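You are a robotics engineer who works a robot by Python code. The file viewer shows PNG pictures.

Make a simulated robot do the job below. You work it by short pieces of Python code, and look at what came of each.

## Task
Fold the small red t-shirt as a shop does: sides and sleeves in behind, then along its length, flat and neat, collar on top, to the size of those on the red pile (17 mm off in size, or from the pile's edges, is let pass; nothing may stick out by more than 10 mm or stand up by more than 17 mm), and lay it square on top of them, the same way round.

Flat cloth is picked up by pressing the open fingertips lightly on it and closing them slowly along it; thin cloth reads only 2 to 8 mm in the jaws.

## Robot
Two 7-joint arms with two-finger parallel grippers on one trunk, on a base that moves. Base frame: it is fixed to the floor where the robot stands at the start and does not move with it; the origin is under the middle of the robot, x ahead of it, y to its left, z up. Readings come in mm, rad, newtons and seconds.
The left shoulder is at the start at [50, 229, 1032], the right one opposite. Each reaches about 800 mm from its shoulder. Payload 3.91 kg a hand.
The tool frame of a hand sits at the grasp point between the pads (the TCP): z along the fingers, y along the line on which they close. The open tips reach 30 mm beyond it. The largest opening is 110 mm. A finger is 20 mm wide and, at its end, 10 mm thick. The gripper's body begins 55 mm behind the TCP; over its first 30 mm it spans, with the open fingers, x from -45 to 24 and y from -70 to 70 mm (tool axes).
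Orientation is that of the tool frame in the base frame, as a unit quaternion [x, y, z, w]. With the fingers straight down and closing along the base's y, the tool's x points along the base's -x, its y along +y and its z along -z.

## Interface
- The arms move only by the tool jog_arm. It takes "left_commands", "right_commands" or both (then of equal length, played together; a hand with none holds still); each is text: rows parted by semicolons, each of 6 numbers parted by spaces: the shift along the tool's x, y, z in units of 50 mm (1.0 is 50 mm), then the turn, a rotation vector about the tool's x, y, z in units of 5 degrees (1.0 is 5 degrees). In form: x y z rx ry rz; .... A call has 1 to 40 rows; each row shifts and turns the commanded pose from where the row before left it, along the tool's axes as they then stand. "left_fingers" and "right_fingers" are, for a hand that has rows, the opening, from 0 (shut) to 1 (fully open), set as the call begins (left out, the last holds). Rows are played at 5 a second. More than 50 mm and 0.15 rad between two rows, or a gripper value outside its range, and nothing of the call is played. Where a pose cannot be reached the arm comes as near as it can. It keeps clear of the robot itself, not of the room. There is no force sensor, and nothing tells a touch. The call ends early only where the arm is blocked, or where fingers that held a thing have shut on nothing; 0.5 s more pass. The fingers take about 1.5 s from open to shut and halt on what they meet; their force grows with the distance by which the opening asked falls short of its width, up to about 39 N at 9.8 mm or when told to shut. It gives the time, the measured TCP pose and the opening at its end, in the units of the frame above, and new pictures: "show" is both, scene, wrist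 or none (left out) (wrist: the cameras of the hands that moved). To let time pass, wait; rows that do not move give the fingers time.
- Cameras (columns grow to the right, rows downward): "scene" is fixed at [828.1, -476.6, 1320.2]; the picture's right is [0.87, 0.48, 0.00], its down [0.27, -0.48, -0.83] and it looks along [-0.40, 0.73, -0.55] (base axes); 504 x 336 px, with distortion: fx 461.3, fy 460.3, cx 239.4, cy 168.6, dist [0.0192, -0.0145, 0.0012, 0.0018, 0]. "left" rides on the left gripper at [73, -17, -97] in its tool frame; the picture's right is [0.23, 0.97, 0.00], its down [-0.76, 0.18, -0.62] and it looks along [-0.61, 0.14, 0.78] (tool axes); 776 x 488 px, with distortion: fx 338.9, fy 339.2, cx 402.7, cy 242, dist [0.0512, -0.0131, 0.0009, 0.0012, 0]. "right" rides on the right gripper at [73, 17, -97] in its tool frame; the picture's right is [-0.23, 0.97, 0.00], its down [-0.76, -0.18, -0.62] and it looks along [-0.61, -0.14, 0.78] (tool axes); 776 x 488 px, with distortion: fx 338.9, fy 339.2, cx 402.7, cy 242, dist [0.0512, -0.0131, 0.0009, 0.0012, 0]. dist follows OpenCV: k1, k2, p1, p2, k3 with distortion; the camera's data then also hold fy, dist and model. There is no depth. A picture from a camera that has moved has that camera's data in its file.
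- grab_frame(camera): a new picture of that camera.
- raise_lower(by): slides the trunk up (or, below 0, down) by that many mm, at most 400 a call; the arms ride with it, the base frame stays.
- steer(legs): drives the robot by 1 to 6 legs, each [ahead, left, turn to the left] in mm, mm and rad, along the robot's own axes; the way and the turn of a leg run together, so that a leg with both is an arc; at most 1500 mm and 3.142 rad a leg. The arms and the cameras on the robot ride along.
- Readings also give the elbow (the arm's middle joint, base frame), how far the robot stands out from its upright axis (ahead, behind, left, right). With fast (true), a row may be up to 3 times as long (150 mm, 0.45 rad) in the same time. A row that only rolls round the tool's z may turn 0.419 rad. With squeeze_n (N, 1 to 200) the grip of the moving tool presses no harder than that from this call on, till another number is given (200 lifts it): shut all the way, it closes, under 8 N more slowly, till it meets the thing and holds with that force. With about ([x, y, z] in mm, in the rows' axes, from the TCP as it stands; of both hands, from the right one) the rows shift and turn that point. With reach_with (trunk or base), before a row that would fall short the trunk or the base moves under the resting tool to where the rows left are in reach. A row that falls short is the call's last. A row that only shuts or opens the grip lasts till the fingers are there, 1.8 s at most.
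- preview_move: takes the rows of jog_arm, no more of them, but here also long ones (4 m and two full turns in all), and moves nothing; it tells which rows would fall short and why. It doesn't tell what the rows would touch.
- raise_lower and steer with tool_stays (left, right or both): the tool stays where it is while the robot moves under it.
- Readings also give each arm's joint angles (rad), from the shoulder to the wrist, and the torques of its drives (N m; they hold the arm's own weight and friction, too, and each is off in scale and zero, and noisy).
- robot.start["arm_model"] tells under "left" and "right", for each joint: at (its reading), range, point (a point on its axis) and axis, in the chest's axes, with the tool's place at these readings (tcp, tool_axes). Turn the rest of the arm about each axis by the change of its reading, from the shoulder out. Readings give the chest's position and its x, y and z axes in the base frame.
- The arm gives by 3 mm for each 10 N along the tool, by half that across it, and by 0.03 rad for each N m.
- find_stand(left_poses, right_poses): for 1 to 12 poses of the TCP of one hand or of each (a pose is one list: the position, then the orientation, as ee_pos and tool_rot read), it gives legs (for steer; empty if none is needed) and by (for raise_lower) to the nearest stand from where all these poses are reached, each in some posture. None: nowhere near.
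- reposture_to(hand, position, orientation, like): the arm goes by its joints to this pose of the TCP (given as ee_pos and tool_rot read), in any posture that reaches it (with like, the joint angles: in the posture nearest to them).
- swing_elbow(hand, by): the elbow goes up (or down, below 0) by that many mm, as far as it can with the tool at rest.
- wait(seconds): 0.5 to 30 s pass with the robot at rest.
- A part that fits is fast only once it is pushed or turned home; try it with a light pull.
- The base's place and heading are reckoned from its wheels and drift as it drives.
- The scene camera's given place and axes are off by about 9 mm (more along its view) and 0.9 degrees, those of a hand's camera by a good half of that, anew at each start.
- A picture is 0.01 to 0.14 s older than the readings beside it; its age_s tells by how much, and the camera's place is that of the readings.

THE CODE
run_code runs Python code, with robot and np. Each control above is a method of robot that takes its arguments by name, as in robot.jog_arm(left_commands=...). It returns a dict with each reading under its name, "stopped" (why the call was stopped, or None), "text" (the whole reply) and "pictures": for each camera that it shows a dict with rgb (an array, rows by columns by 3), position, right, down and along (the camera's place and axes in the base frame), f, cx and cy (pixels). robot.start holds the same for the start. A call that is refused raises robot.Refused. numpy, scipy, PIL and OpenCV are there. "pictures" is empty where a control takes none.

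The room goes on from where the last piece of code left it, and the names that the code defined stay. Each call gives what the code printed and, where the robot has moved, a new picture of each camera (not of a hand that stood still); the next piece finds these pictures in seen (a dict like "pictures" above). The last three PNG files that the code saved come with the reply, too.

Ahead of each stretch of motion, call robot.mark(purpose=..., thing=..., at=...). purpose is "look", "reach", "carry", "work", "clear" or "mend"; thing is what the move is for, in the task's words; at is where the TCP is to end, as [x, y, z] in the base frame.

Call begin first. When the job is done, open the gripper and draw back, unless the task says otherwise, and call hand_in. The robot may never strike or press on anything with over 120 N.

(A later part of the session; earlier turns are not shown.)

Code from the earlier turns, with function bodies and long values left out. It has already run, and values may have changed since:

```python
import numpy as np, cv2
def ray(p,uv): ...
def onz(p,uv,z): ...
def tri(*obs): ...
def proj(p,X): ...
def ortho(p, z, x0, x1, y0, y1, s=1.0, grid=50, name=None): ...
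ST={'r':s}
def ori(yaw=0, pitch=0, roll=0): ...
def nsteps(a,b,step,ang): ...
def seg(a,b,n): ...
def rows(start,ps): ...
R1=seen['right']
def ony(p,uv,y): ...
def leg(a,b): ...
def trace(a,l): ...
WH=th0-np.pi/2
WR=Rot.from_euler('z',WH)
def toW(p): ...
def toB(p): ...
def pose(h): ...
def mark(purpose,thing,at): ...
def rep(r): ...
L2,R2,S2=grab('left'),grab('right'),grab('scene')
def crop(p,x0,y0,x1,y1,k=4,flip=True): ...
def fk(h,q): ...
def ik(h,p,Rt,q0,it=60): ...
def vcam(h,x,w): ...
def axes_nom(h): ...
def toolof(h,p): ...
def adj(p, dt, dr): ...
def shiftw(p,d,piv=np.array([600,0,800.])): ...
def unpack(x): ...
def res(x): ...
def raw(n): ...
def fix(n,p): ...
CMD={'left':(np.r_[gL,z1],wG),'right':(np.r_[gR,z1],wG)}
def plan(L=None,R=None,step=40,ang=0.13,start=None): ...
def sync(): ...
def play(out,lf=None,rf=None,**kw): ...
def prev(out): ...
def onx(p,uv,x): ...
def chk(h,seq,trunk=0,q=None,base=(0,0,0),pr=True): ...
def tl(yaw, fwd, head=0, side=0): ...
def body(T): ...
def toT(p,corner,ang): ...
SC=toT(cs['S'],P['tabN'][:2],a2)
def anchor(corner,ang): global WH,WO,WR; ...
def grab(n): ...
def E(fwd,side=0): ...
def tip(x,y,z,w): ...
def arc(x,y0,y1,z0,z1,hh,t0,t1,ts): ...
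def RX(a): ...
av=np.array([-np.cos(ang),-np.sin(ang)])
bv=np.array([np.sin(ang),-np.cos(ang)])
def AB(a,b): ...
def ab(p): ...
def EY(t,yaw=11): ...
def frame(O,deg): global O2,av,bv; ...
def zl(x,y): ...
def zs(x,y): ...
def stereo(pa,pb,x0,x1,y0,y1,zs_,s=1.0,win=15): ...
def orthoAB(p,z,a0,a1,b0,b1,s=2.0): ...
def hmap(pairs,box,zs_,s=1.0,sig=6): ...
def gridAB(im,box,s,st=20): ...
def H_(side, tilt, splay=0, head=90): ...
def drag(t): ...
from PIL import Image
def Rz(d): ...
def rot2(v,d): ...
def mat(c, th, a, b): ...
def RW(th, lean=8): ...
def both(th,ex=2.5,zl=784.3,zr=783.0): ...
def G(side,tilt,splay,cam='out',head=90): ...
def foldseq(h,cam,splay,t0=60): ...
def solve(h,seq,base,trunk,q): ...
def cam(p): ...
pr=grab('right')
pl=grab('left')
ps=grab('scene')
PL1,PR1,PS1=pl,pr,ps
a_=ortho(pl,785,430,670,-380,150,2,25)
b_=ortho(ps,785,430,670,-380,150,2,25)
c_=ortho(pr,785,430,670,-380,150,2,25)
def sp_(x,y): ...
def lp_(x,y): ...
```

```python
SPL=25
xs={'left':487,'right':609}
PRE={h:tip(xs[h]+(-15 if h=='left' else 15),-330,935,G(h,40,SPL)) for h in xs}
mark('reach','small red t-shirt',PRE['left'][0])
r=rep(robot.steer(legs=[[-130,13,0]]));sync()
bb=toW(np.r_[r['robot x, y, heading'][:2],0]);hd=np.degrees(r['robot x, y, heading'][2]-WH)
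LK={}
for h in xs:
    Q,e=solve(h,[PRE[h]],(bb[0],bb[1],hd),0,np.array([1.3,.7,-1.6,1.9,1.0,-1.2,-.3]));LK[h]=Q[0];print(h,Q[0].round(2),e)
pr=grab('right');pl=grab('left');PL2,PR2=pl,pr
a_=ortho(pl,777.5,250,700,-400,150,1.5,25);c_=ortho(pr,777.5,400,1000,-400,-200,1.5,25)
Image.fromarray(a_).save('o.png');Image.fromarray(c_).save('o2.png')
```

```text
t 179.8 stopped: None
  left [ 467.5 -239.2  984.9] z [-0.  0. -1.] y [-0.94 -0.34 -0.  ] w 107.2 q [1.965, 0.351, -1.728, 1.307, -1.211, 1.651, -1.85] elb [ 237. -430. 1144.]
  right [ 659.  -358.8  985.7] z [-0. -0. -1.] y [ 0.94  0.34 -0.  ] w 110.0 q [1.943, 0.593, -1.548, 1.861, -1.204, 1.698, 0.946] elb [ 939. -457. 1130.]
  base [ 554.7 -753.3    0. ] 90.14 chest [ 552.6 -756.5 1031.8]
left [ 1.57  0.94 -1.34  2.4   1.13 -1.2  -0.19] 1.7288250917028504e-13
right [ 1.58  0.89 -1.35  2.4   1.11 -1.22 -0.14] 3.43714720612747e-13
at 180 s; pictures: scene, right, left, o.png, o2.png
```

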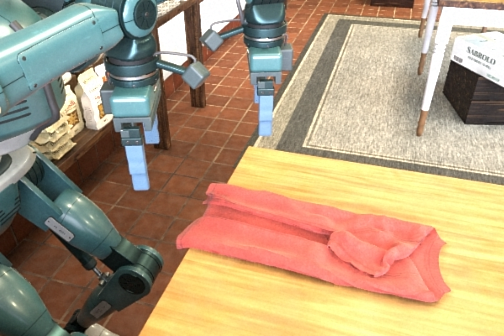

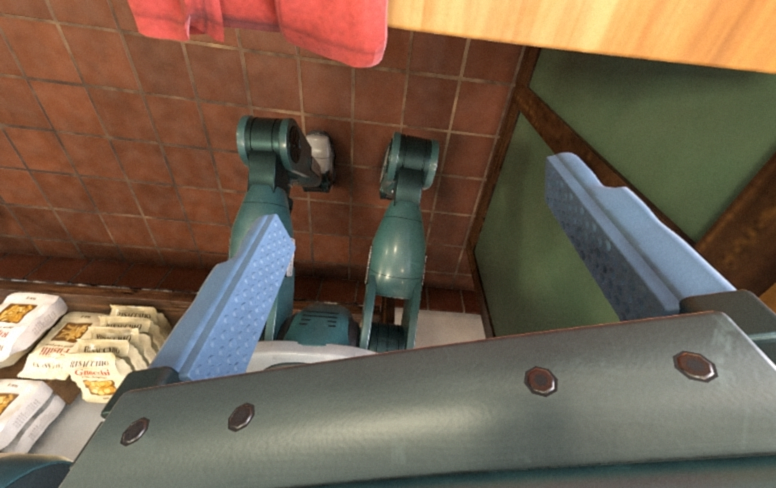

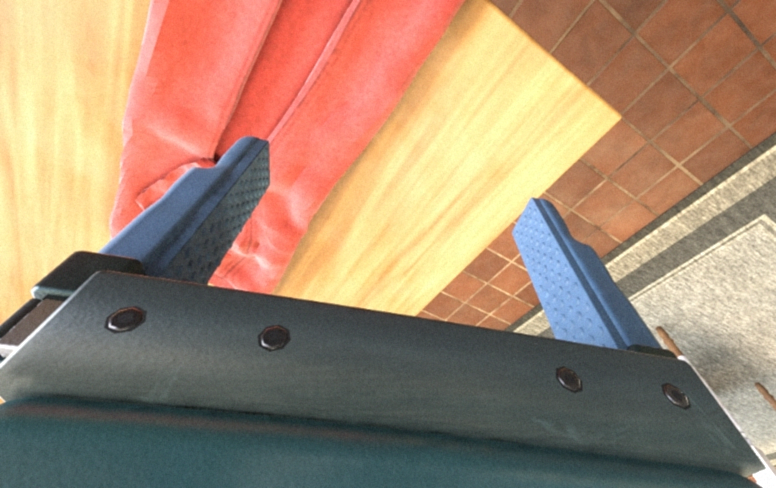

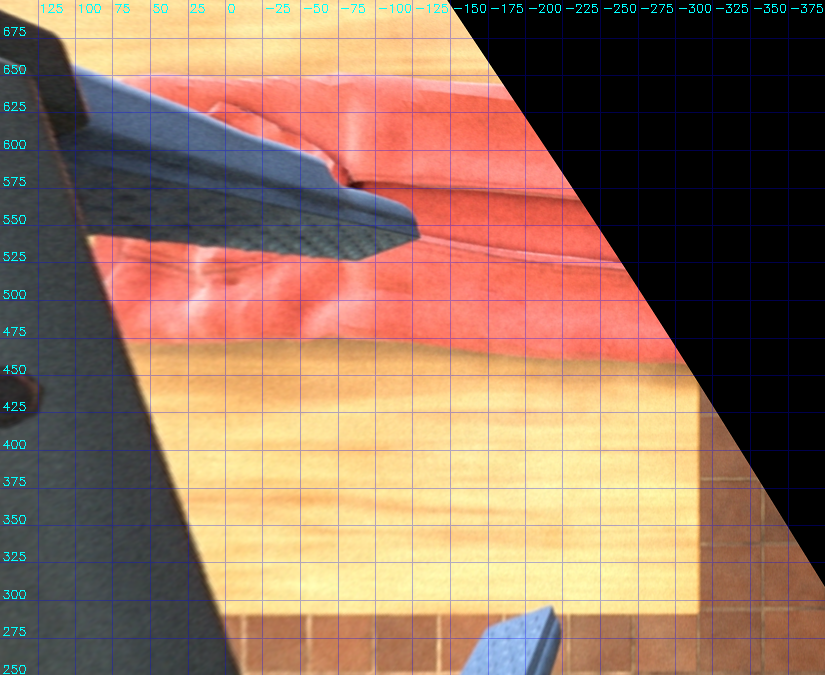

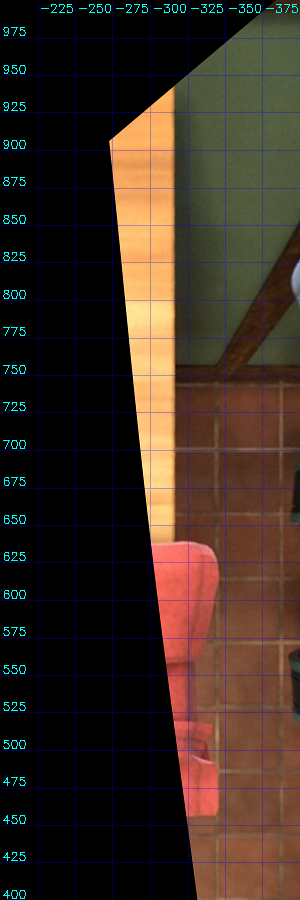

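```python
def ptsW(h,q):
    x_,Rm_,pts,ax=fk(h,np.array(q));Rb=Rz(hd);o_=toW(ST['r']['chest position'])
    W_=lambda p:Rb.apply(p)+o_
    return W_(x_),W_(pts[5]),W_(pts[3])
def segd(a0,a1,b0,b1):
    A_=a0+np.linspace(0,1,12)[:,None]*(a1-a0);B_=b0+np.linspace(0,1,12)[:,None]*(b1-b0)
    return np.linalg.norm(A_[:,None]-B_[None],axis=2).min()
qc={h:np.array(ST['r'][h+'_joint angles']) for h in xs}
for first,second in(('left','right'),('right','left')):
    print('first',first)
    for mv,oq in((first,qc[second]),(second,LK[first])):
        ot='left' if mv=='right' else 'right';T2,W2,E2=ptsW(ot,oq)
        for t_ in np.linspace(0,1,7):
            T1,W1,E1=ptsW(mv,qc[mv]+(LK[mv]-qc[mv])*t_)
            print('  ',mv,round(t_,2),T1.round(),W1.round(),'d',round(segd(T1,W1,T2,W2)))
```

```text
first left
   left 0.0 [ 465. -239.  984.] [ 465. -240. 1174.] d 226
   left 0.17 [ 566. -289. 1000.] [ 453. -265. 1152.] d 114
   left 0.33 [ 618. -319. 1071.] [ 440. -297. 1134.] d 55
   left 0.5 [ 614. -308. 1129.] [ 426. -333. 1119.] d 66
   left 0.67 [ 575. -280. 1123.] [ 410. -372. 1108.] d 113
   left 0.83 [ 523. -284. 1051.] [ 393. -415. 1097.] d 153
   left 1.0 [ 457. -351.  956.] [ 377. -461. 1088.] d 202
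   right 0.0 [ 656. -358.  985.] [ 657. -358. 1175.] d 202
   right 0.17 [ 564. -423. 1006.] [ 666. -372. 1158.] d 135
   right 0.33 [ 509. -450. 1078.] [ 676. -387. 1142.] d 113
   right 0.5 [ 497. -417. 1138.] [ 686. -404. 1126.] d 131
   right 0.67 [ 519. -354. 1133.] [ 695. -422. 1112.] d 160
   right 0.83 [ 566. -318. 1057.] [ 705. -441. 1099.] d 152
   right 1.0 [ 635. -351.  956.] [ 715. -461. 1088.] d 177
first right
   right 0.0 [ 656. -358.  985.] [ 657. -358. 1175.] d 226
   right 0.17 [ 564. -423. 1006.] [ 666. -372. 1158.] d 209
   right 0.33 [ 509. -450. 1078.] [ 676. -387. 1142.] d 213
   right 0.5 [ 497. -417. 1138.] [ 686. -404. 1126.] d 180
   right 0.67 [ 519. -354. 1133.] [ 695. -422. 1112.] d 127
   right 0.83 [ 566. -318. 1057.] [ 705. -441. 1099.] d 129
   right 1.0 [ 635. -351.  956.] [ 715. -461. 1088.] d 205
   left 0.0 [ 465. -239.  984.] [ 465. -240. 1174.] d 205
   left 0.17 [ 566. -289. 1000.] [ 453. -265. 1152.] d 102
   left 0.33 [ 618. -319. 1071.] [ 440. -297. 1134.] d 107
   left 0.5 [ 614. -308. 1129.] [ 426. -333. 1119.] d 158
   left 0.67 [ 575. -280. 1123.] [ 410. -372. 1108.] d 185
   left 0.83 [ 523. -284. 1051.] [ 393. -415. 1097.] d 161
   left 1.0 [ 457. -351.  956.] [ 377. -461. 1088.] d 177
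at 180 s; pictures: none, as the robot has not moved
```

```python
PRE={'left':tip(410,-320,935,G('left',40,SPL)),'right':tip(750,-320,935,G('right',40,SPL))}
for h in xs:
    Q,e=solve(h,[PRE[h]],(bb[0],bb[1],hd),0,np.array([1.3,.7,-1.6,1.9,1.0,-1.2,-.3]));LK[h]=Q[0];print(h,Q[0].round(2),round(e))
first,second='right','left'
for mv,oq in((first,qc[second]),(second,LK[first])):
    ot='left' if mv=='right' else 'right';T2,W2,E2=ptsW(ot,oq)
    for t_ in np.linspace(0,1,7):
        T1,W1,E1=ptsW(mv,qc[mv]+(LK[mv]-qc[mv])*t_)
        print('  ',mv,round(t_,2),T1.round(),W1.round(),E1.round(),'d',round(segd(T1,W1,T2,W2)))
```

```text
left [ 1.54  1.18 -1.3   2.39  1.26 -1.08 -0.43] 0
right [ 1.53  1.37 -1.29  2.37  1.41 -1.   -0.65] 0
   right 0.0 [ 656. -358.  985.] [ 657. -358. 1175.] [ 938. -456. 1130.] d 226
   right 0.17 [ 589. -417. 1013.] [ 696. -362. 1160.] [ 971. -471. 1106.] d 217
   right 0.33 [ 558. -426. 1092.] [ 732. -372. 1144.] [1001. -493. 1085.] d 209
   right 0.5 [ 578. -375. 1155.] [ 766. -386. 1128.] [1028. -519. 1066.] d 177
   right 0.67 [ 636. -306. 1144.] [ 795. -404. 1113.] [1050. -551. 1050.] d 184
   right 0.83 [ 704. -282. 1060.] [ 820. -426. 1100.] [1068. -586. 1040.] d 243
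   right 1.0 [ 761. -341.  956.] [ 841. -451. 1088.] [1081. -624. 1034.] d 314
   left 0.0 [ 465. -239.  984.] [ 465. -240. 1174.] [ 235. -431. 1143.] d 314
   left 0.17 [ 550. -285. 1004.] [ 435. -260. 1153.] [ 195. -438. 1120.] d 223
   left 0.33 [ 586. -306. 1078.] [ 406. -288. 1135.] [ 157. -453. 1097.] d 216
   left 0.5 [ 564. -285. 1137.] [ 378. -321. 1120.] [ 123. -474. 1076.] d 273
   left 0.67 [ 509. -254. 1129.] [ 353. -360. 1108.] [  92. -501. 1057.] d 317
   left 0.83 [ 451. -263. 1054.] [ 331. -404. 1098.] [  66. -534. 1043.] d 334
   left 1.0 [ 395. -341.  956.] [ 315. -451. 1088.] [  44. -571. 1033.] d 365
at 180 s; pictures: none, as the robot has not moved
```

```python
for uv in[(465,255),(500,130),(525,50),(478,330)]: print(uv,np.round(onz(PR2,uv,0)))
print(np.round(onz(PR1,(458,280),0)),np.round(onz(PR1,(480,197),0)))
print(ST['r']['stands out'])
Image.fromarray(np.vstack([crop(PR1,400,100,776,400,2,False),crop(PR2,400,0,776,400,2,False)])).save('r.png')
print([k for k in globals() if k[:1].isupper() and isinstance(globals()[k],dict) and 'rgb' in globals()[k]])
```

```text
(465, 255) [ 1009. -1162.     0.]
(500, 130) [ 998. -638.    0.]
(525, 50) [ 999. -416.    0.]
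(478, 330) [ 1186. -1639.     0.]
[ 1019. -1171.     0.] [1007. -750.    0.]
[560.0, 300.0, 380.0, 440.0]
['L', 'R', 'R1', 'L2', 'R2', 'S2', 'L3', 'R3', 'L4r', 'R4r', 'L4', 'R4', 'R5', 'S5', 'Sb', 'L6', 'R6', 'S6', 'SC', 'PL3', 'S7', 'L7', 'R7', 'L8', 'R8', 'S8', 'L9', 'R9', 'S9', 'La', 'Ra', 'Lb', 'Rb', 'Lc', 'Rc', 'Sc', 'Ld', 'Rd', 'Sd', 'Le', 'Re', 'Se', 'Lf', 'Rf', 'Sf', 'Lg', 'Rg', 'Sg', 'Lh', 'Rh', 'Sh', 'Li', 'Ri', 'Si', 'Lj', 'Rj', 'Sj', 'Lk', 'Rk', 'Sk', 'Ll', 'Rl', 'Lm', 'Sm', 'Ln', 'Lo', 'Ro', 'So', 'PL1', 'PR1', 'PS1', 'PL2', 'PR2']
at 180 s; pictures: r.png
```

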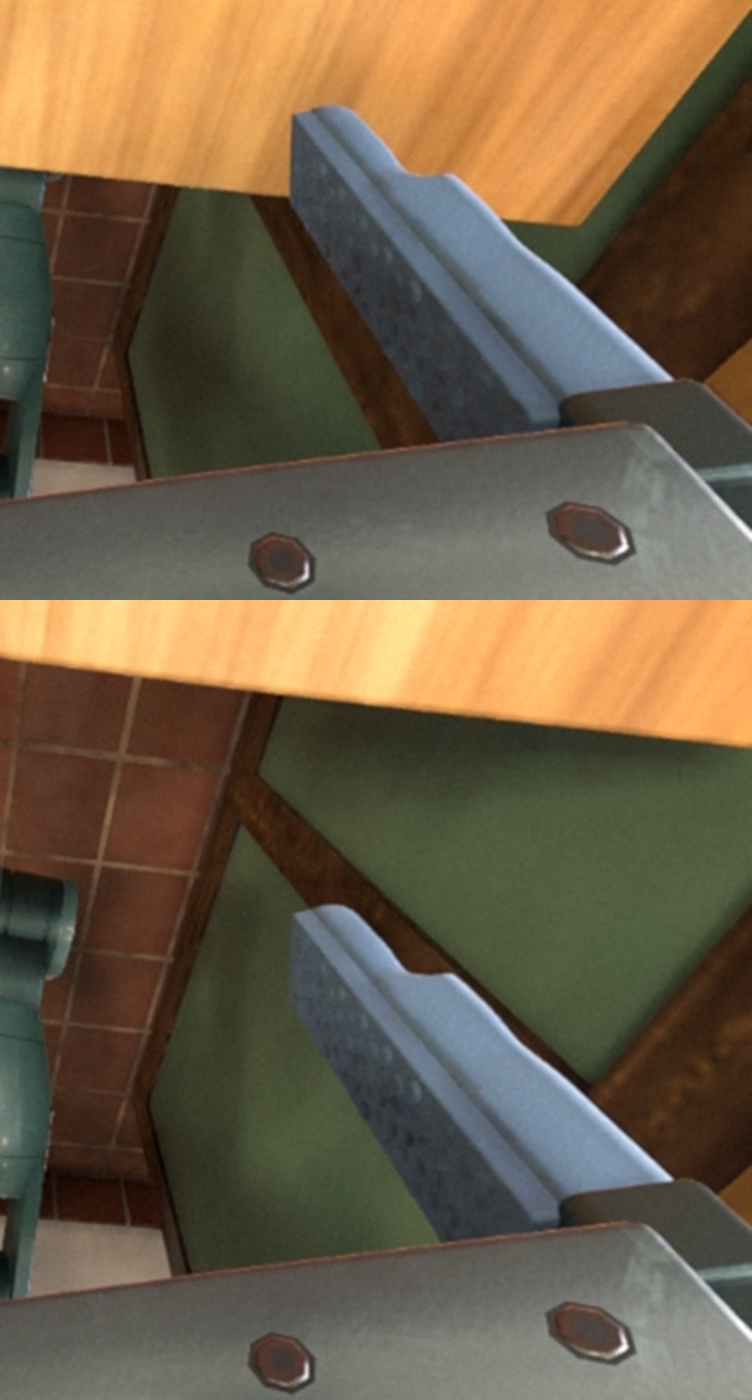

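```python
def onx(p,uv,X):
    o_,d_=ray(p,uv);return o_+d_*(X-o_[0])/d_[0]
print(onx(PR2,(697,247),1005).round(),onx(PR2,(775,152),1005).round(),onx(PR2,(742,312),1000).round(),onx(PR2,(775,280),1000).round())
print(onx(PR1,(752,292),1000).round(),onx(PR1,(775,270),1000).round(),onx(PR1,(690,243),1005).round())
ims=[]
for k in['L','R','R1','L2','R2','L3','R3','L4','R4','R5','L6','R6']:
    p=globals()[k];im=cv2.resize(p['rgb'],(388,244));im=np.ascontiguousarray(im);cv2.putText(im,k,(5,235),0,.7,(255,255,0),2);ims.append(im)
Image.fromarray(np.vstack([np.hstack(ims[i:i+4]) for i in(0,4,8)])).save('o.png')
```

```text
[1005. -490.  770.] [1005. -378.  767.] [1000. -504.  852.] [1000. -463.  850.]
[1000. -347.  851.] [1000. -320.  850.] [1005. -355.  768.]
at 180 s; pictures: o.png
```

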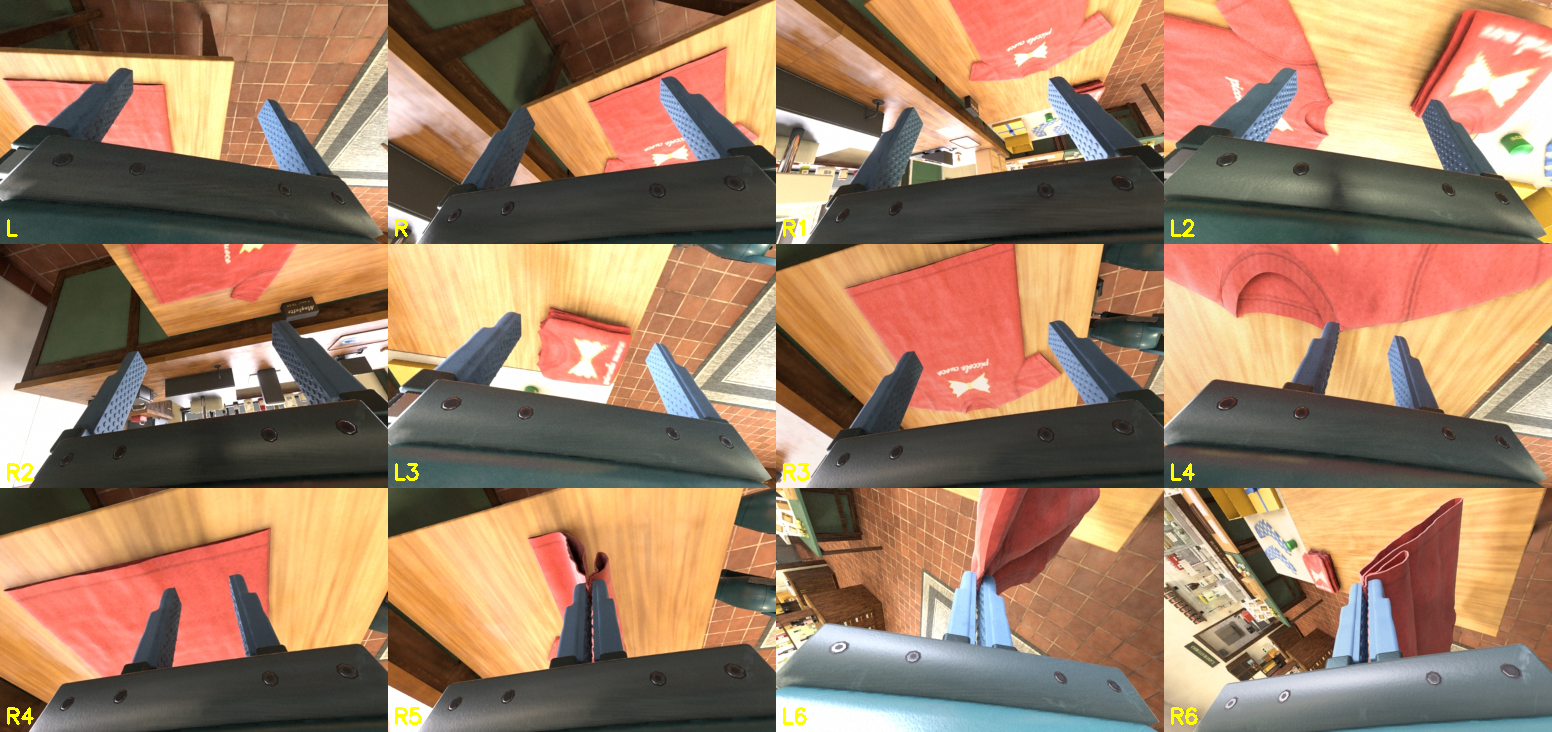

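```python
Image.fromarray(crop(R2,0,100,776,488,2,True)).save('o.png')
print(R2['position'].round(),R1['position'].round())
Image.fromarray(crop(R1,0,0,776,488,2,True)).save('o2.png')
```

```text
[ 329.  -74. 1252.] [ 330.  -82. 1252.]
at 180 s; pictures: o.png, o2.png
```

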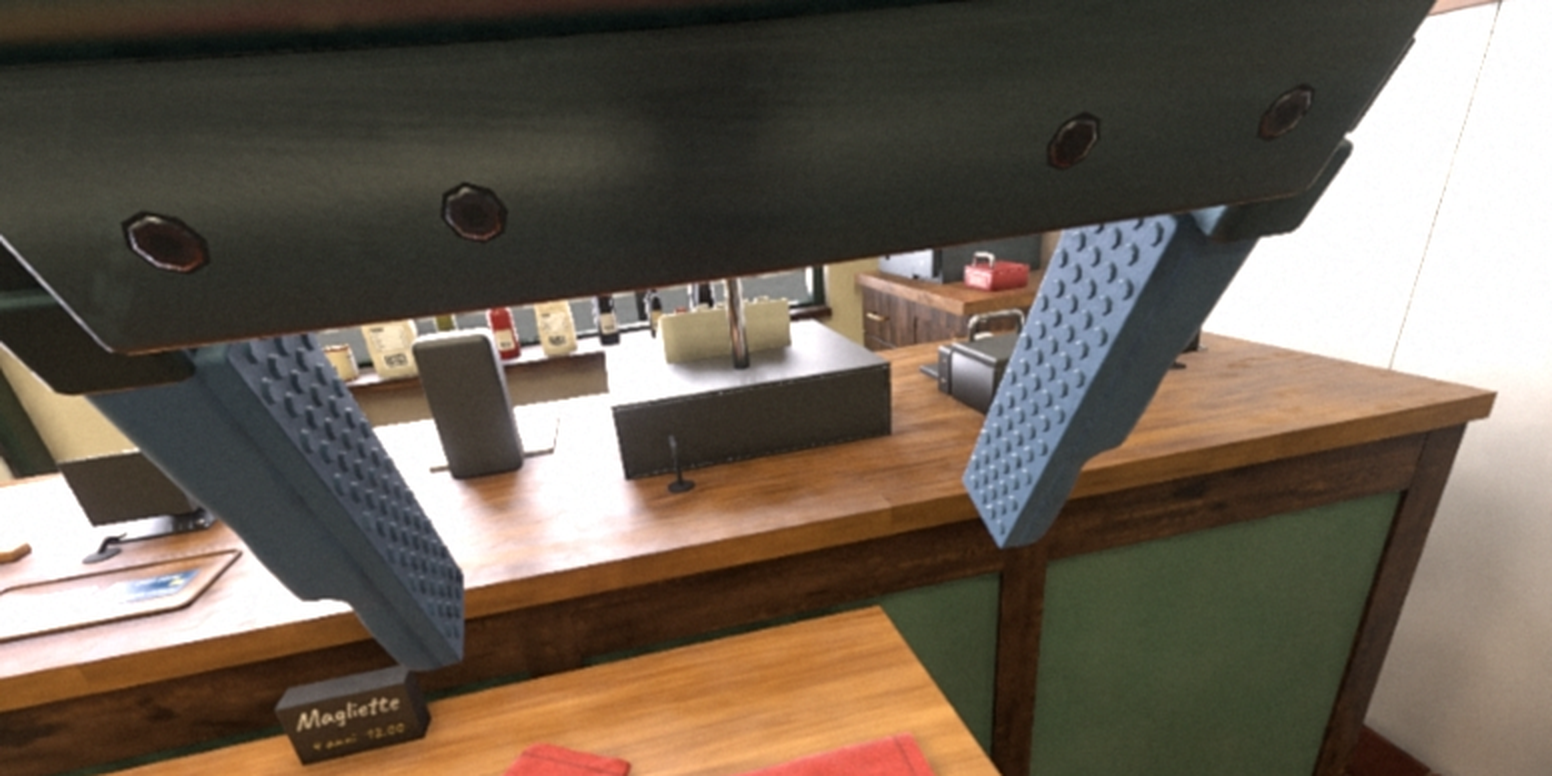

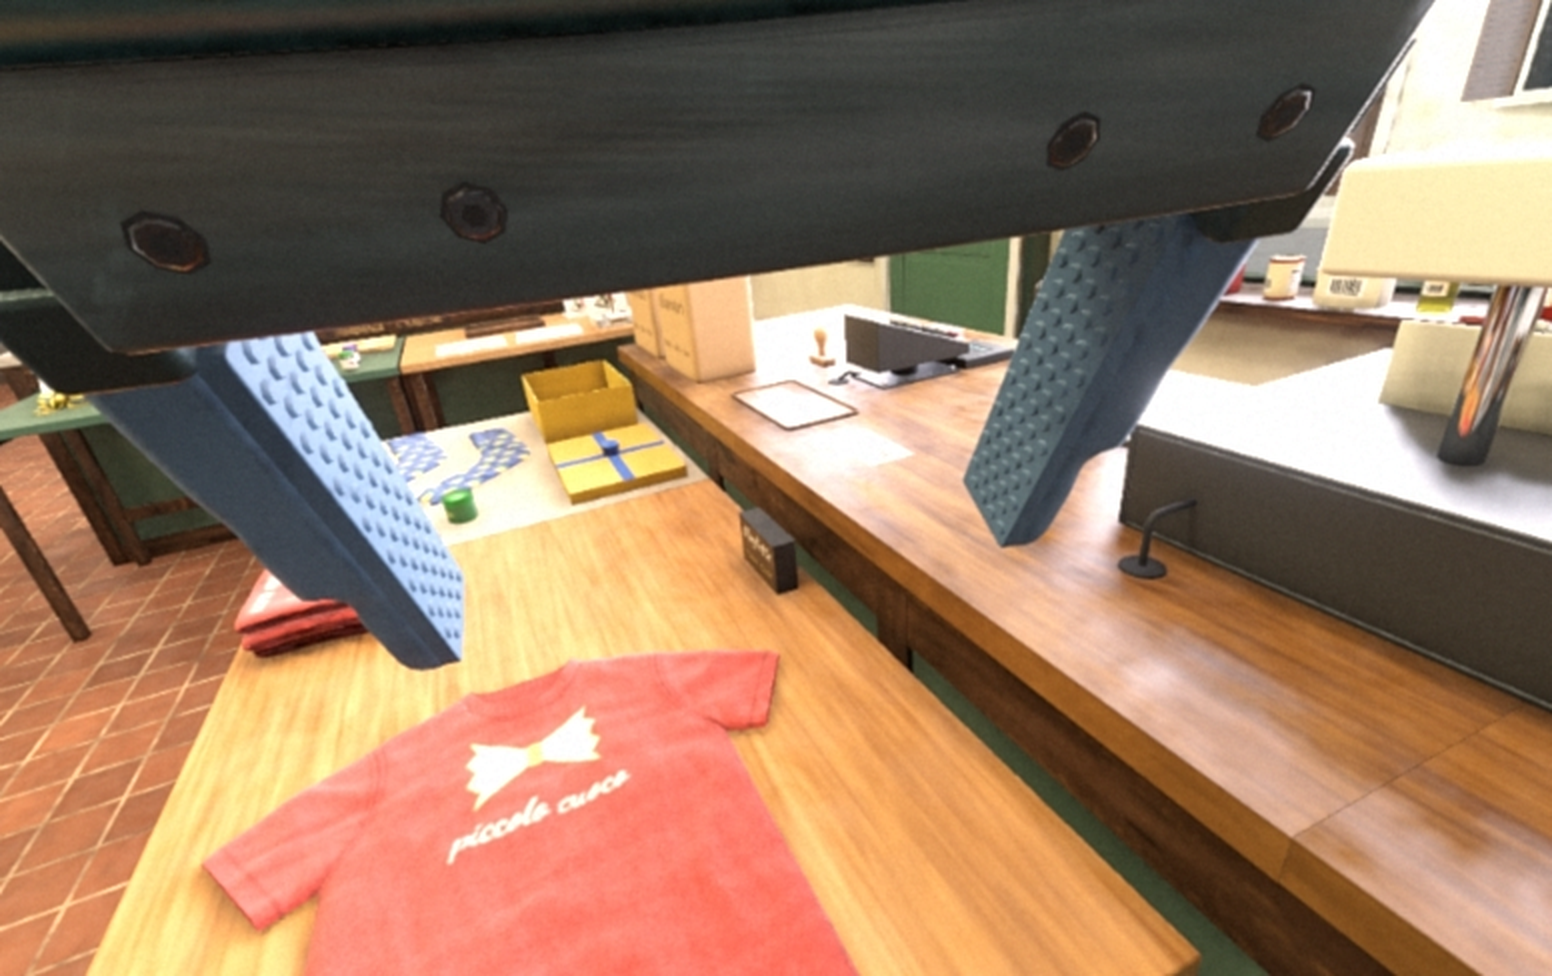

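```python
def r2(x,y): return (775-(x/2-.25),487-(y/2-.25))
def r1(x,y): return (775-(x/2-.25),487-(y/2-.25))
# underside edge of the top seen from the right hand, and from the aisle
for X in(975,985,1000):
    print(X,'under',onx(PR2,(742,312),X).round(),onx(R2,r2(890,533),X).round(),'top',onx(R2,r2(890,505),X).round(),onx(R2,r2(1497,392),X).round())
for uv in[(630,478),(890,432),(682,488),(985,412),(940,390),(1185,367)]: print(np.round(onz(R2,r2(*uv),890)))
for tr in(0,60,120):
  for splay in(12,25):
    s=[tip(609,-300,950,G('right',15,splay)),tip(609,-310,820,G('right',50,splay)),tip(609,-318,780,G('right',60,splay)),tip(620,-345,770,G('right',60,splay))]
    print(tr,splay);chk('right',s,trunk=tr,q=np.array([1.6,.5,-1.6,1.5,1.8,-1.3,-.6]),base=(553,-756,90))
```

```text
975 under [ 975. -488.  868.] [ 975. -320.  880.] top [ 975. -321.  915.] [  975. -1079.   919.]
985 under [ 985. -495.  862.] [ 985. -324.  874.] top [ 985. -325.  910.] [  985. -1095.   914.]
1000 under [1000. -504.  852.] [1000. -330.  866.] top [1000. -331.  902.] [ 1000. -1118.   907.]
[1249.  -36.  890.]
[1258. -432.  890.]
[1181. -105.  890.]
[1275. -594.  890.]
[1418. -586.  890.]
[1325. -975.  890.]
0 12
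right [ 615. -308.  978.] err 0.0 [ 1.92  0.59 -1.57  1.87  1.71 -1.39 -0.29] elb [ 303. -384. 1123.]
right [ 615. -332.  839.] err 0.0 [ 1.47  0.64 -1.77  2.34  0.43 -1.4   0.2 ] elb [ 309. -398. 1001.]
right [ 615. -343.  795.] err 0.0 [ 1.08  0.65 -1.7   2.33 -0.06 -1.47  0.1 ] elb [ 278. -401.  909.]
right [ 626. -370.  785.] err 0.0 [ 0.85  0.7  -1.58  2.39 -0.2  -1.48 -0.02] elb [ 239. -413.  867.]
0 25
right [ 622. -307.  976.] err 0.0 [ 1.77  0.73 -1.45  1.93  1.72 -1.26 -0.39] elb [ 289. -420. 1083.]
right [ 622. -331.  837.] err 0.0 [ 1.27  0.84 -1.6   2.36  0.37 -1.08 -0.  ] elb [ 261. -447.  965.]
right [ 622. -342.  794.] err 0.0 [ 0.95  0.84 -1.56  2.34 -0.09 -1.06  0.  ] elb [ 230. -447.  903.]
right [ 633. -369.  784.] err 0.0 [ 0.79  0.89 -1.5   2.4  -0.18 -1.06 -0.04] elb [ 200. -458.  885.]
60 12
right [ 615. -308.  978.] err 0.0 [ 1.78  0.6  -1.6   1.94  1.56 -1.33 -0.24] elb [ 311. -389. 1148.]
right [ 615. -332.  839.] err 0.0 [ 1.23  0.64 -1.75  2.26  0.21 -1.37  0.15] elb [ 293. -399. 1001.]
right [ 615. -343.  795.] err 0.0 [ 0.86  0.65 -1.65  2.19 -0.25 -1.35  0.07] elb [ 245. -400.  921.]
right [ 626. -370.  785.] err 0.0 [ 0.65  0.7  -1.53  2.25 -0.37 -1.33 -0.02] elb [ 202. -412.  892.]
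60 25
right [ 622. -307.  976.] err 0.0 [ 1.65  0.75 -1.49  1.99  1.58 -1.17 -0.37] elb [ 290. -425. 1112.]
right [ 622. -331.  837.] err 0.0 [ 1.07  0.83 -1.6   2.27  0.17 -1.   -0.  ] elb [ 246. -444.  983.]
right [ 622. -342.  794.] err 0.0 [ 0.76  0.81 -1.54  2.2  -0.28 -0.95  0.03] elb [ 208. -440.  928.]
right [ 633. -369.  784.] err 0.0 [ 0.62  0.86 -1.47  2.25 -0.37 -0.94  0.01] elb [ 177. -451.  916.]
120 12
right [ 615. -308.  978.] err 0.0 [ 1.64  0.61 -1.63  1.96  1.4  -1.27 -0.21] elb [ 315. -390. 1170.]
right [ 615. -332.  839.] err 0.0 [ 1.02  0.64 -1.72  2.14  0.03 -1.29  0.12] elb [ 271. -397. 1012.]
right [ 615. -343.  795.] err 0.0 [ 0.69  0.62 -1.61  2.03 -0.41 -1.22  0.1 ] elb [ 217. -394.  949.]
right [ 626. -370.  785.] err 0.0 [ 0.51  0.67 -1.51  2.07 -0.51 -1.19  0.04] elb [ 177. -405.  930.]
120 25
right [ 622. -307.  976.] err 0.0 [ 1.52  0.75 -1.54  2.    1.44 -1.09 -0.36] elb [ 289. -427. 1140.]
right [ 622. -331.  837.] err 0.0 [ 0.89  0.8  -1.59  2.14 -0.   -0.91  0.01] elb [ 229. -437. 1006.]
right [ 622. -342.  794.] err 0.0 [ 0.6   0.76 -1.5   2.03 -0.45 -0.83  0.09] elb [ 186. -429.  957.]
right [ 633. -369.  784.] err 0.0 [ 0.47  0.8  -1.44  2.07 -0.54 -0.82  0.09] elb [ 157. -438.  949.]
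at 180 s; pictures: none, as the robot has not moved
```

```python
x_,Rm_,pts,ax=fk('right',np.array(ST['r']['right_joint angles']));print(pts.round())
Lu=np.linalg.norm(pts[3]-pts[1]);Lf=np.linalg.norm(pts[5]-pts[3]);print(Lu,Lf)
def worst(ps_,base,tr):
    p,w=ps_;Wp=p-190*w.apply([0,0,1]);Sp=np.array([base[0]+229,base[1]+50,1032+tr]);d=np.linalg.norm(Wp-Sp);n=(Wp-Sp)/d
    a1=(Lu**2-Lf**2+d*d)/(2*d);rad=np.sqrt(max(0,Lu**2-a1**2));u=np.cross(n,[0,0,1]);u/=np.linalg.norm(u);v=np.cross(n,u)
    ph=np.linspace(0,2*np.pi,180);P_=Sp+a1*n+rad*(np.cos(ph)[:,None]*u+np.sin(ph)[:,None]*v)
    dd=np.hypot(np.maximum(0,962-P_[:,0]),np.maximum(0,P_[:,2]-925));return round(d),round(dd.min())
for tr in(120,180,240):
  for tilt in(45,60):
    for splay in(10,22):
        s=[tip(609,-300,950,G('right',15,splay)),tip(609,-319,780,G('right',tilt,splay)),tip(615,-335,765,G('right',tilt,splay))]
        Q,e=solve('right',s,(553,-756,90),tr,np.array([1.6,.5,-1.6,1.5,1.8,-1.3,-.6]))
        print(tr,tilt,splay,[worst(k,(553,-756),tr) for k in s],round(e),Q[-1].round(2))
```

```text
[[  50. -165.    0.]
 [  50. -229.    0.]
 [ 122. -281.   28.]
 [ 300. -386.   98.]
 [ 343. -300.  117.]
 [ 398. -105.  144.]
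 [ 398. -105.   89.]]
310.652598273129 300.7078361934546
120 45 10 [(375, 109), (347, 26), (345, 18)] 0 [ 0.79  0.63 -1.61  2.08 -0.03 -1.27  0.04]
120 45 22 [(365, 78), (345, 1), (343, 0)] 0 [ 0.72  0.77 -1.53  2.08 -0.03 -0.93 -0.02]
120 60 10 [(375, 109), (357, 22), (358, 17)] 0 [ 0.59  0.62 -1.58  2.02 -0.48 -1.25  0.08]
120 60 22 [(365, 78), (354, 0), (355, 0)] 0 [ 0.56  0.75 -1.53  2.03 -0.52 -0.92  0.12]
180 45 10 [(379, 124), (388, 52), (388, 46)] 0 [ 0.65  0.59 -1.58  1.9  -0.16 -1.14  0.05]
180 45 22 [(370, 97), (387, 37), (388, 33)] 0 [ 0.59  0.71 -1.51  1.9  -0.17 -0.8   0.02]
180 60 10 [(379, 124), (403, 48), (406, 43)] 0 [ 0.49  0.57 -1.56  1.82 -0.61 -1.13  0.18]
180 60 22 [(370, 97), (402, 33), (405, 31)] 0 [ 0.45  0.68 -1.49  1.83 -0.69 -0.8   0.23]
240 45 10 [(392, 147), (433, 95), (435, 91)] 0 [ 0.54  0.53 -1.55  1.69 -0.28 -1.    0.09]
240 45 22 [(385, 126), (434, 86), (436, 83)] 0 [ 0.47  0.63 -1.46  1.68 -0.31 -0.67  0.07]
240 60 10 [(392, 147), (453, 93), (457, 90)] 0 [ 0.41  0.49 -1.54  1.58 -0.74 -1.01  0.3 ]
240 60 22 [(385, 126), (452, 84), (457, 82)] 0 [ 0.34  0.58 -1.42  1.58 -0.9  -0.68  0.38]
at 180 s; pictures: none, as the robot has not moved
```

```python
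SPL=15;TR=220
print(SC['position'].round())
PRE={'left':tip(420,-335,915,G('left',45,SPL)),'right':tip(720,-335,915,G('right',45,SPL))}
for h in xs:
    Q,e=solve(h,[PRE[h]],(553,-756,hd),TR,np.array([1.1,.7,-1.5,1.9,.6,-1.0,-.1]));LK[h]=Q[0];print(h,Q[0].round(2),round(e))
first,second='right','left'
for mv,oq in((first,qc[second]),(second,LK[first])):
    ot='left' if mv=='right' else 'right';T2,W2,E2=ptsW(ot,oq)
    for t_ in np.linspace(0,1,7):
        T1,W1,E1=ptsW(mv,qc[mv]+(LK[mv]-qc[mv])*t_)
        print('  ',mv,round(t_,2),(T1+[0,0,TR]).round(),(W1+[0,0,TR]).round(),(E1+[0,0,TR]).round(),'d',round(segd(T1,W1,T2,W2)))
```

```text
[1143.  -54. 1324.]
left [ 0.82  0.97 -1.51  2.28  0.1  -1.05 -0.06] 0
right [ 0.81  1.1  -1.5   2.29  0.11 -0.94 -0.07] 0
   right 0.0 [ 656. -358. 1205.] [ 657. -358. 1395.] [ 938. -456. 1350.] d 226
   right 0.17 [ 590. -394. 1166.] [ 680. -348. 1328.] [ 959. -456. 1299.] d 203
   right 0.33 [ 545. -404. 1168.] [ 702. -352. 1261.] [ 980. -467. 1251.] d 187
   right 0.5 [ 536. -374. 1168.] [ 723. -370. 1199.] [1000. -489. 1210.] d 157
   right 0.67 [ 568. -327. 1127.] [ 743. -400. 1144.] [1017. -518. 1177.] d 156
   right 0.83 [ 637. -308. 1039.] [ 760. -440. 1099.] [1034. -553. 1154.] d 249
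   right 1.0 [ 727. -356.  935.] [ 777. -486. 1065.] [1048. -589. 1143.] d 392
   left 0.0 [ 465. -239. 1204.] [ 465. -240. 1394.] [ 235. -431. 1363.] d 392
   left 0.17 [ 539. -268. 1143.] [ 446. -247. 1307.] [ 205. -425. 1307.] d 292
   left 0.33 [ 588. -291. 1127.] [ 428. -273. 1229.] [ 176. -434. 1253.] d 241
   left 0.5 [ 594. -288. 1121.] [ 411. -314. 1164.] [ 148. -455. 1205.] d 234
   left 0.67 [ 558. -275. 1086.] [ 394. -366. 1114.] [ 123. -486. 1165.] d 241
   left 0.83 [ 492. -288. 1015.] [ 378. -424. 1081.] [ 100. -525. 1137.] d 257
   left 1.0 [ 412. -356.  935.] [ 363. -486. 1065.] [  79. -567. 1122.] d 316
at 180 s; pictures: none, as the robot has not moved
```

```python
def repost(h,ps_,like):
    r=rep(robot.reposture_to(hand=h,position=[float(v) for v in toB(ps_[0])],orientation=[float(v) for v in (WR*ps_[1]).as_quat()],like=[float(v) for v in like]));CMD[h]=pose(h);return r
mark('reach','small red t-shirt',PRE['right'][0])
r=rep(robot.raise_lower(by=TR));sync()
try:
    repost('right',PRE['right'],LK['right'])
    mark('reach','small red t-shirt',PRE['left'][0])
    repost('left',PRE['left'],LK['left'])
except robot.Refused as e: print('refused',e)
sync()
pr=grab('right');pl=grab('left');PL3_,PR3_=pl,pr
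Image.fromarray(np.vstack([pl['rgb'],pr['rgb']])).save('l.png')
```

```text
t 183.2 stopped: None
  left [ 467.3 -239.6 1204.2] z [-0.  0. -1.] y [-0.94 -0.34 -0.  ] w 107.2 q [1.965, 0.351, -1.728, 1.309, -1.211, 1.649, -1.85] elb [ 237. -430. 1363.]
  right [ 658.7 -359.2 1205.2] z [-0. -0. -1.] y [ 0.94  0.34 -0.  ] w 110.0 q [1.941, 0.593, -1.546, 1.861, -1.206, 1.7, 0.948] elb [ 939. -459. 1349.]
  base [ 554.6 -753.8    0. ] 90.14 chest [ 552.6 -757.1 1252. ]
t 187.2 stopped: None
  left [ 467.5 -239.8 1204.5] z [-0.  0. -1.] y [-0.94 -0.34 -0.  ] w 107.2 q [1.965, 0.351, -1.728, 1.309, -1.211, 1.649, -1.85] elb [ 237. -430. 1364.]
  right [ 727.6 -355.6  935.5] z [-0.26  0.69 -0.68] y [-0.   -0.7  -0.71] w 110.0 q [0.768, 1.089, -1.457, 2.283, 0.112, -0.932, -0.098] elb [1047. -595. 1138.]
  base [ 554.6 -753.8    0. ] 90.14 chest [ 552.6 -757.1 1252.1]
t 191.2 stopped: None
  left [ 411.9 -355.4  935.1] z [ 0.26  0.68 -0.68] y [-0.    0.71  0.71] w 107.2 q [0.763, 0.974, -1.452, 2.276, 0.101, -1.044, -0.094] elb [  79. -572. 1115.]
  right [ 727.7 -355.3  935.9] z [-0.26  0.69 -0.68] y [-0.   -0.7  -0.71] w 110.0 q [0.77, 1.089, -1.457, 2.283, 0.113, -0.932, -0.098] elb [1047. -594. 1138.]
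  base [ 554.6 -753.8    0. ] 90.14 chest [ 552.7 -757.2 1251.9]
at 191 s; pictures: scene, right, left, l.png
```

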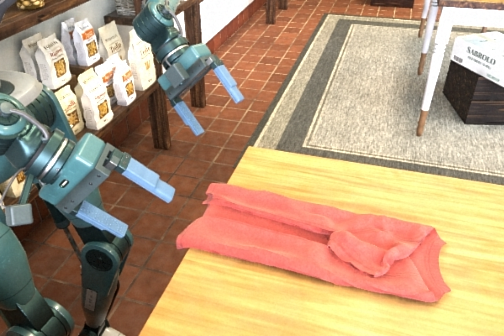

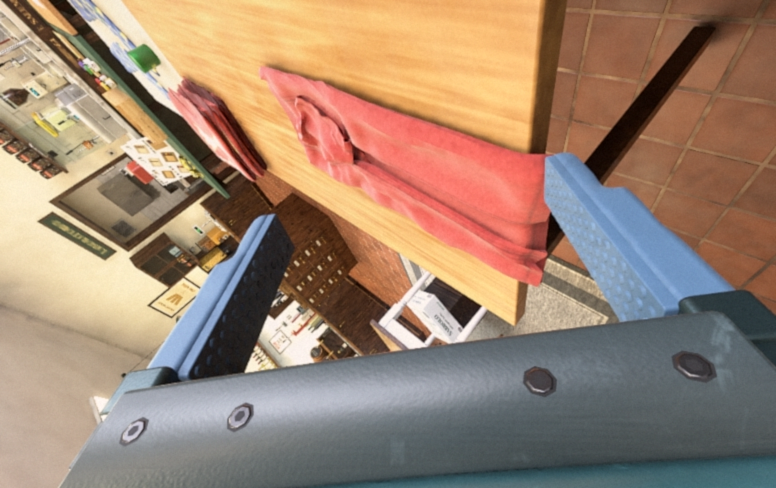

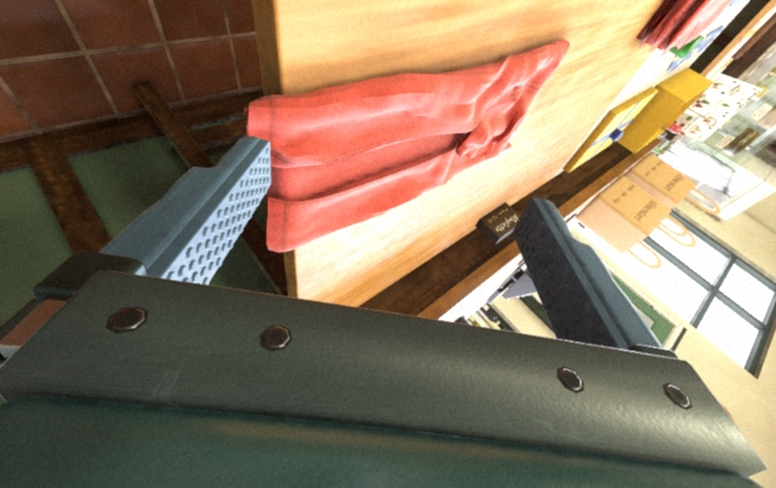

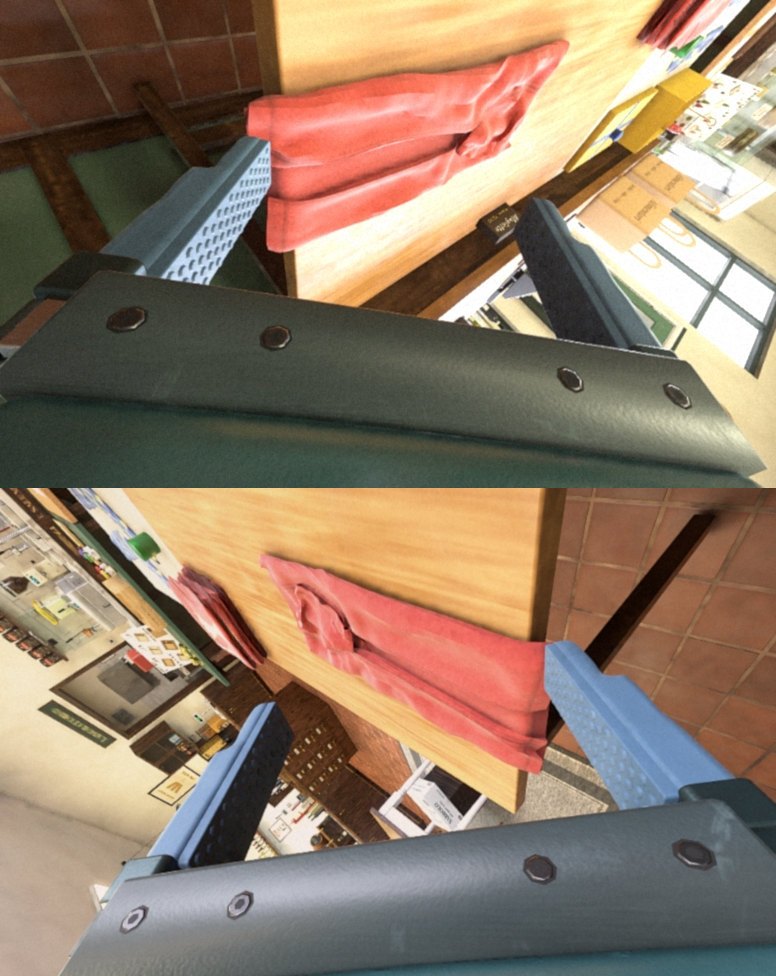

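```python
TG=65
SG={'left':-1,'right':1}
pg={h:tip(xs[h]+SG[h]*14,-365,782,G(h,TG,SPL)) for h in xs}
o=plan(L=[pg['left']],R=[pg['right']],step=30);prev(o)
mark('reach','small red t-shirt',pg['left'][0])
r=play(o,lf=80/110,rf=80/110)
pr=grab('right');pl=grab('left');PL4_,PR4_=pl,pr
def upr(p,h,k=2,box=(150,0,650,380)):
    a=p['rgb'][box[1]:box[3],box[0]:box[2]];a=np.rot90(a,1 if h=='left' else -1)
    return np.array(Image.fromarray(np.ascontiguousarray(a)).resize((a.shape[1]*k,a.shape[0]*k),Image.LANCZOS))
Image.fromarray(np.hstack([upr(pl,'left'),upr(pr,'right')])).save('l.png')
```

```text
every row is in reach
t 192.9 stopped: None
  left [ 466.2 -391.6  794.7] z [ 0.26  0.88 -0.41] y [-0.    0.42  0.91] w 80.3 q [0.36, 0.639, -1.553, 1.761, -0.918, -0.998, 0.36] elb [ 155. -614. 1008.]
  right [ 630.7 -392.1  793.5] z [-0.26  0.87 -0.41] y [-0.   -0.43 -0.9 ] w 80.0 q [0.354, 0.613, -1.543, 1.752, -0.899, -0.997, 0.33] elb [ 944. -616. 1004.]
  base [ 554.6 -753.8    0. ] 90.14 chest [ 552.7 -757.2 1252.4]
   left off aim [ 1.  -0.3  0.5] 0.2 tq [4.39, 1.07, 2.92, 1.53]
   right off aim [-0.  -0.8 -0.7] 0.3 tq [5.75, 0.6, 3.08, 4.61]
at 193 s; pictures: scene, right, left, l.png
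```

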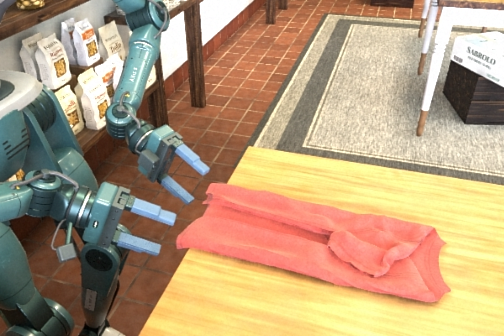

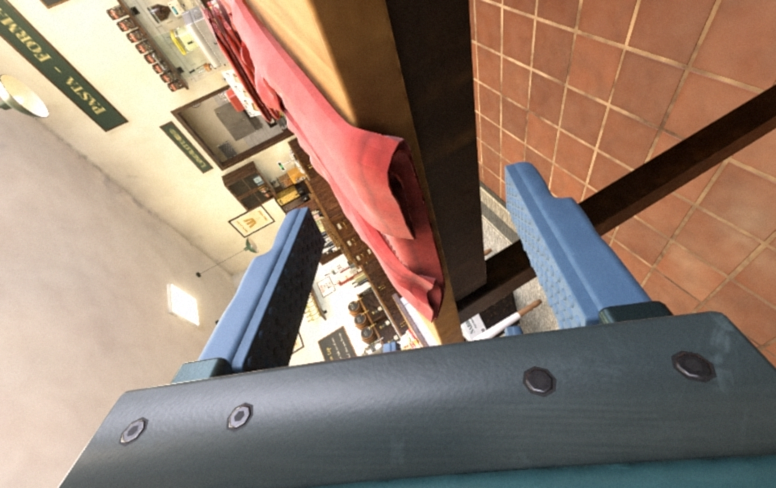

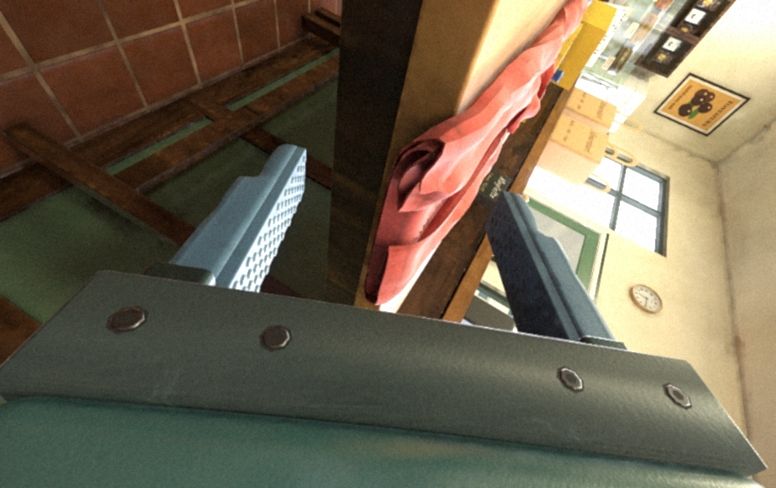

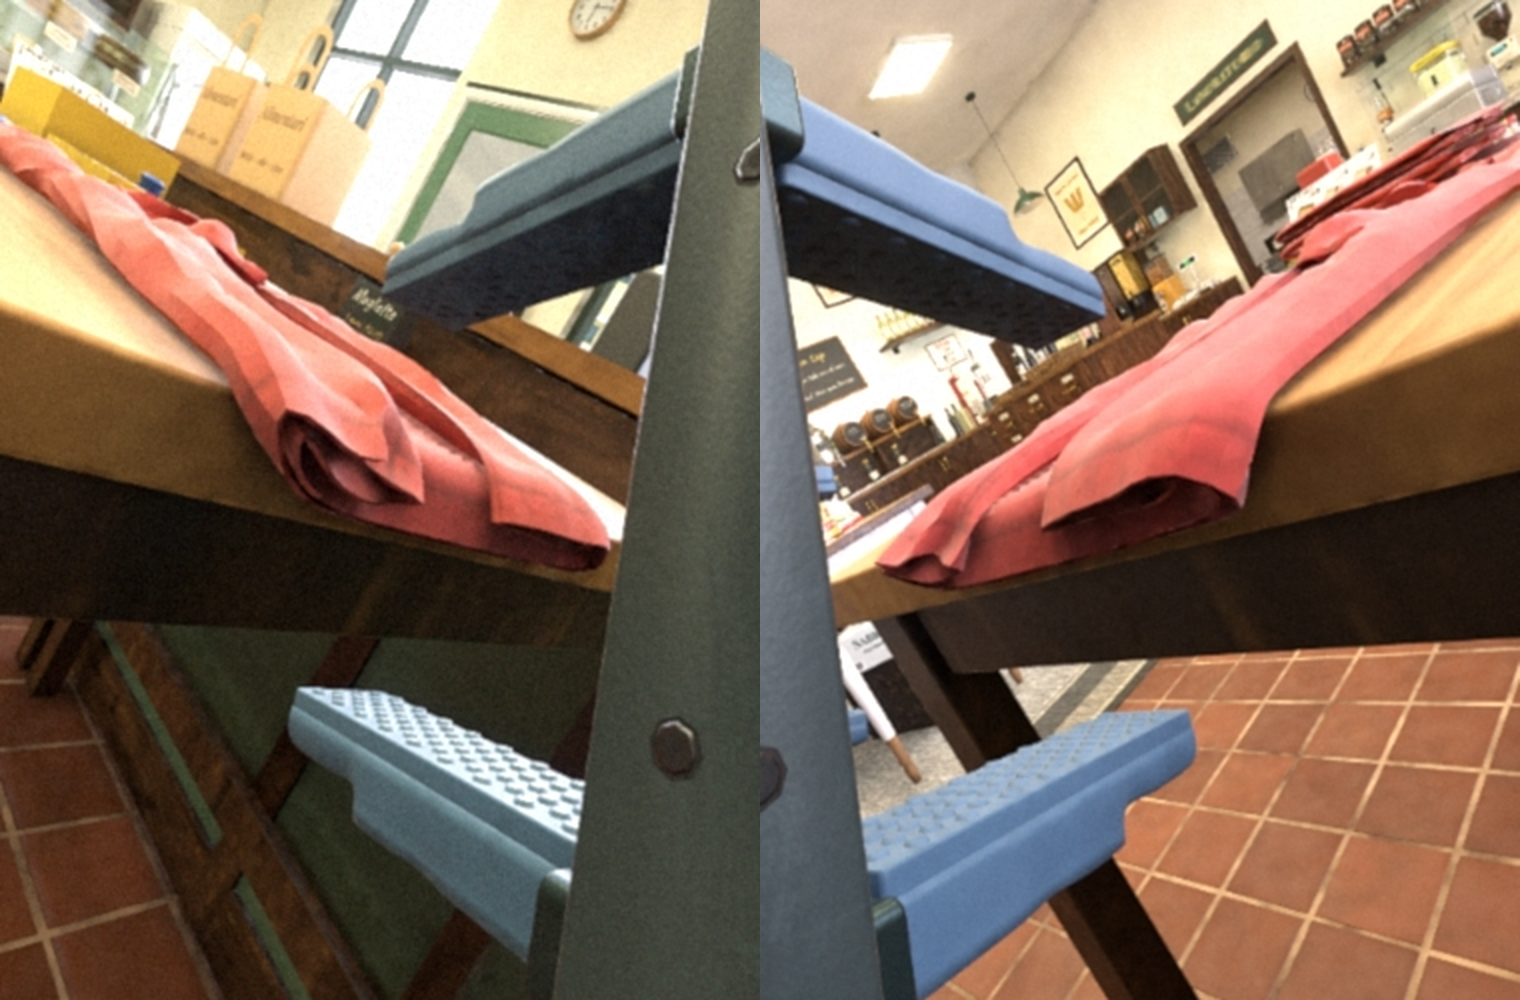

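```python
def Lu_(x,y): # upright left picture -> raw pixel
    return (150+499-(y/2-.25),x/2-.25)
def Ru_(x,y): x-=760;return (150+(y/2-.25),379-(x/2-.25))
print('flap1 corner',tri((pl,Lu_(492,522)),(pr,Ru_(1042,528))))
print('flap2 corner',tri((pl,Lu_(423,502)),(pr,Ru_(963,570))))
print('fold1 low',tri((pl,Lu_(605,562)),(pr,Ru_(1243,507))))
print('fold2 low',tri((pl,Lu_(298,495)),(pr,Ru_(881,568))))
def dr(p,P_,im,col,rad=2):
    for u in proj(p,np.array(P_,float)): cv2.circle(im,(int(round((u[0]+.5)*4)),int(round((u[1]+.5)*4))),rad,col,-1)
outs=[]
for h,p in(('left',pl),('right',pr)):
    im=cv2.resize(p['rgb'],None,fx=4,fy=4,interpolation=cv2.INTER_CUBIC)
    Xs=np.arange(400,701,5.)
    dr(p,[(x,-316,777.5) for x in Xs],im,(0,255,255));dr(p,[(x,-316,747.5) for x in Xs],im,(0,255,0))
    x=xs[h]
    dr(p,[(x,y,z) for y in(-316,-321,-326,-331,-336,-341,-346) for z in(745,750,755,760,765,770,775,780,785,790)],im,(255,255,0))
    im=im[60*4:340*4,300*4:520*4];outs.append(np.rot90(im,1 if h=='left' else -1))
Image.fromarray(np.vstack(outs)).save('o.png')
```

```text
flap1 corner (array([ 558.3, -331.8,  774.2]), [0.1, 0.1])
flap2 corner (array([ 515.4, -338.7,  773. ]), [2.4, 2.4])
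fold1 low (array([ 635.7, -339.2,  770.8]), [4.2, 4.2])
fold2 low (array([ 467.6, -345.7,  776.7]), [6.4, 6.4])
at 193 s; pictures: o.png
```

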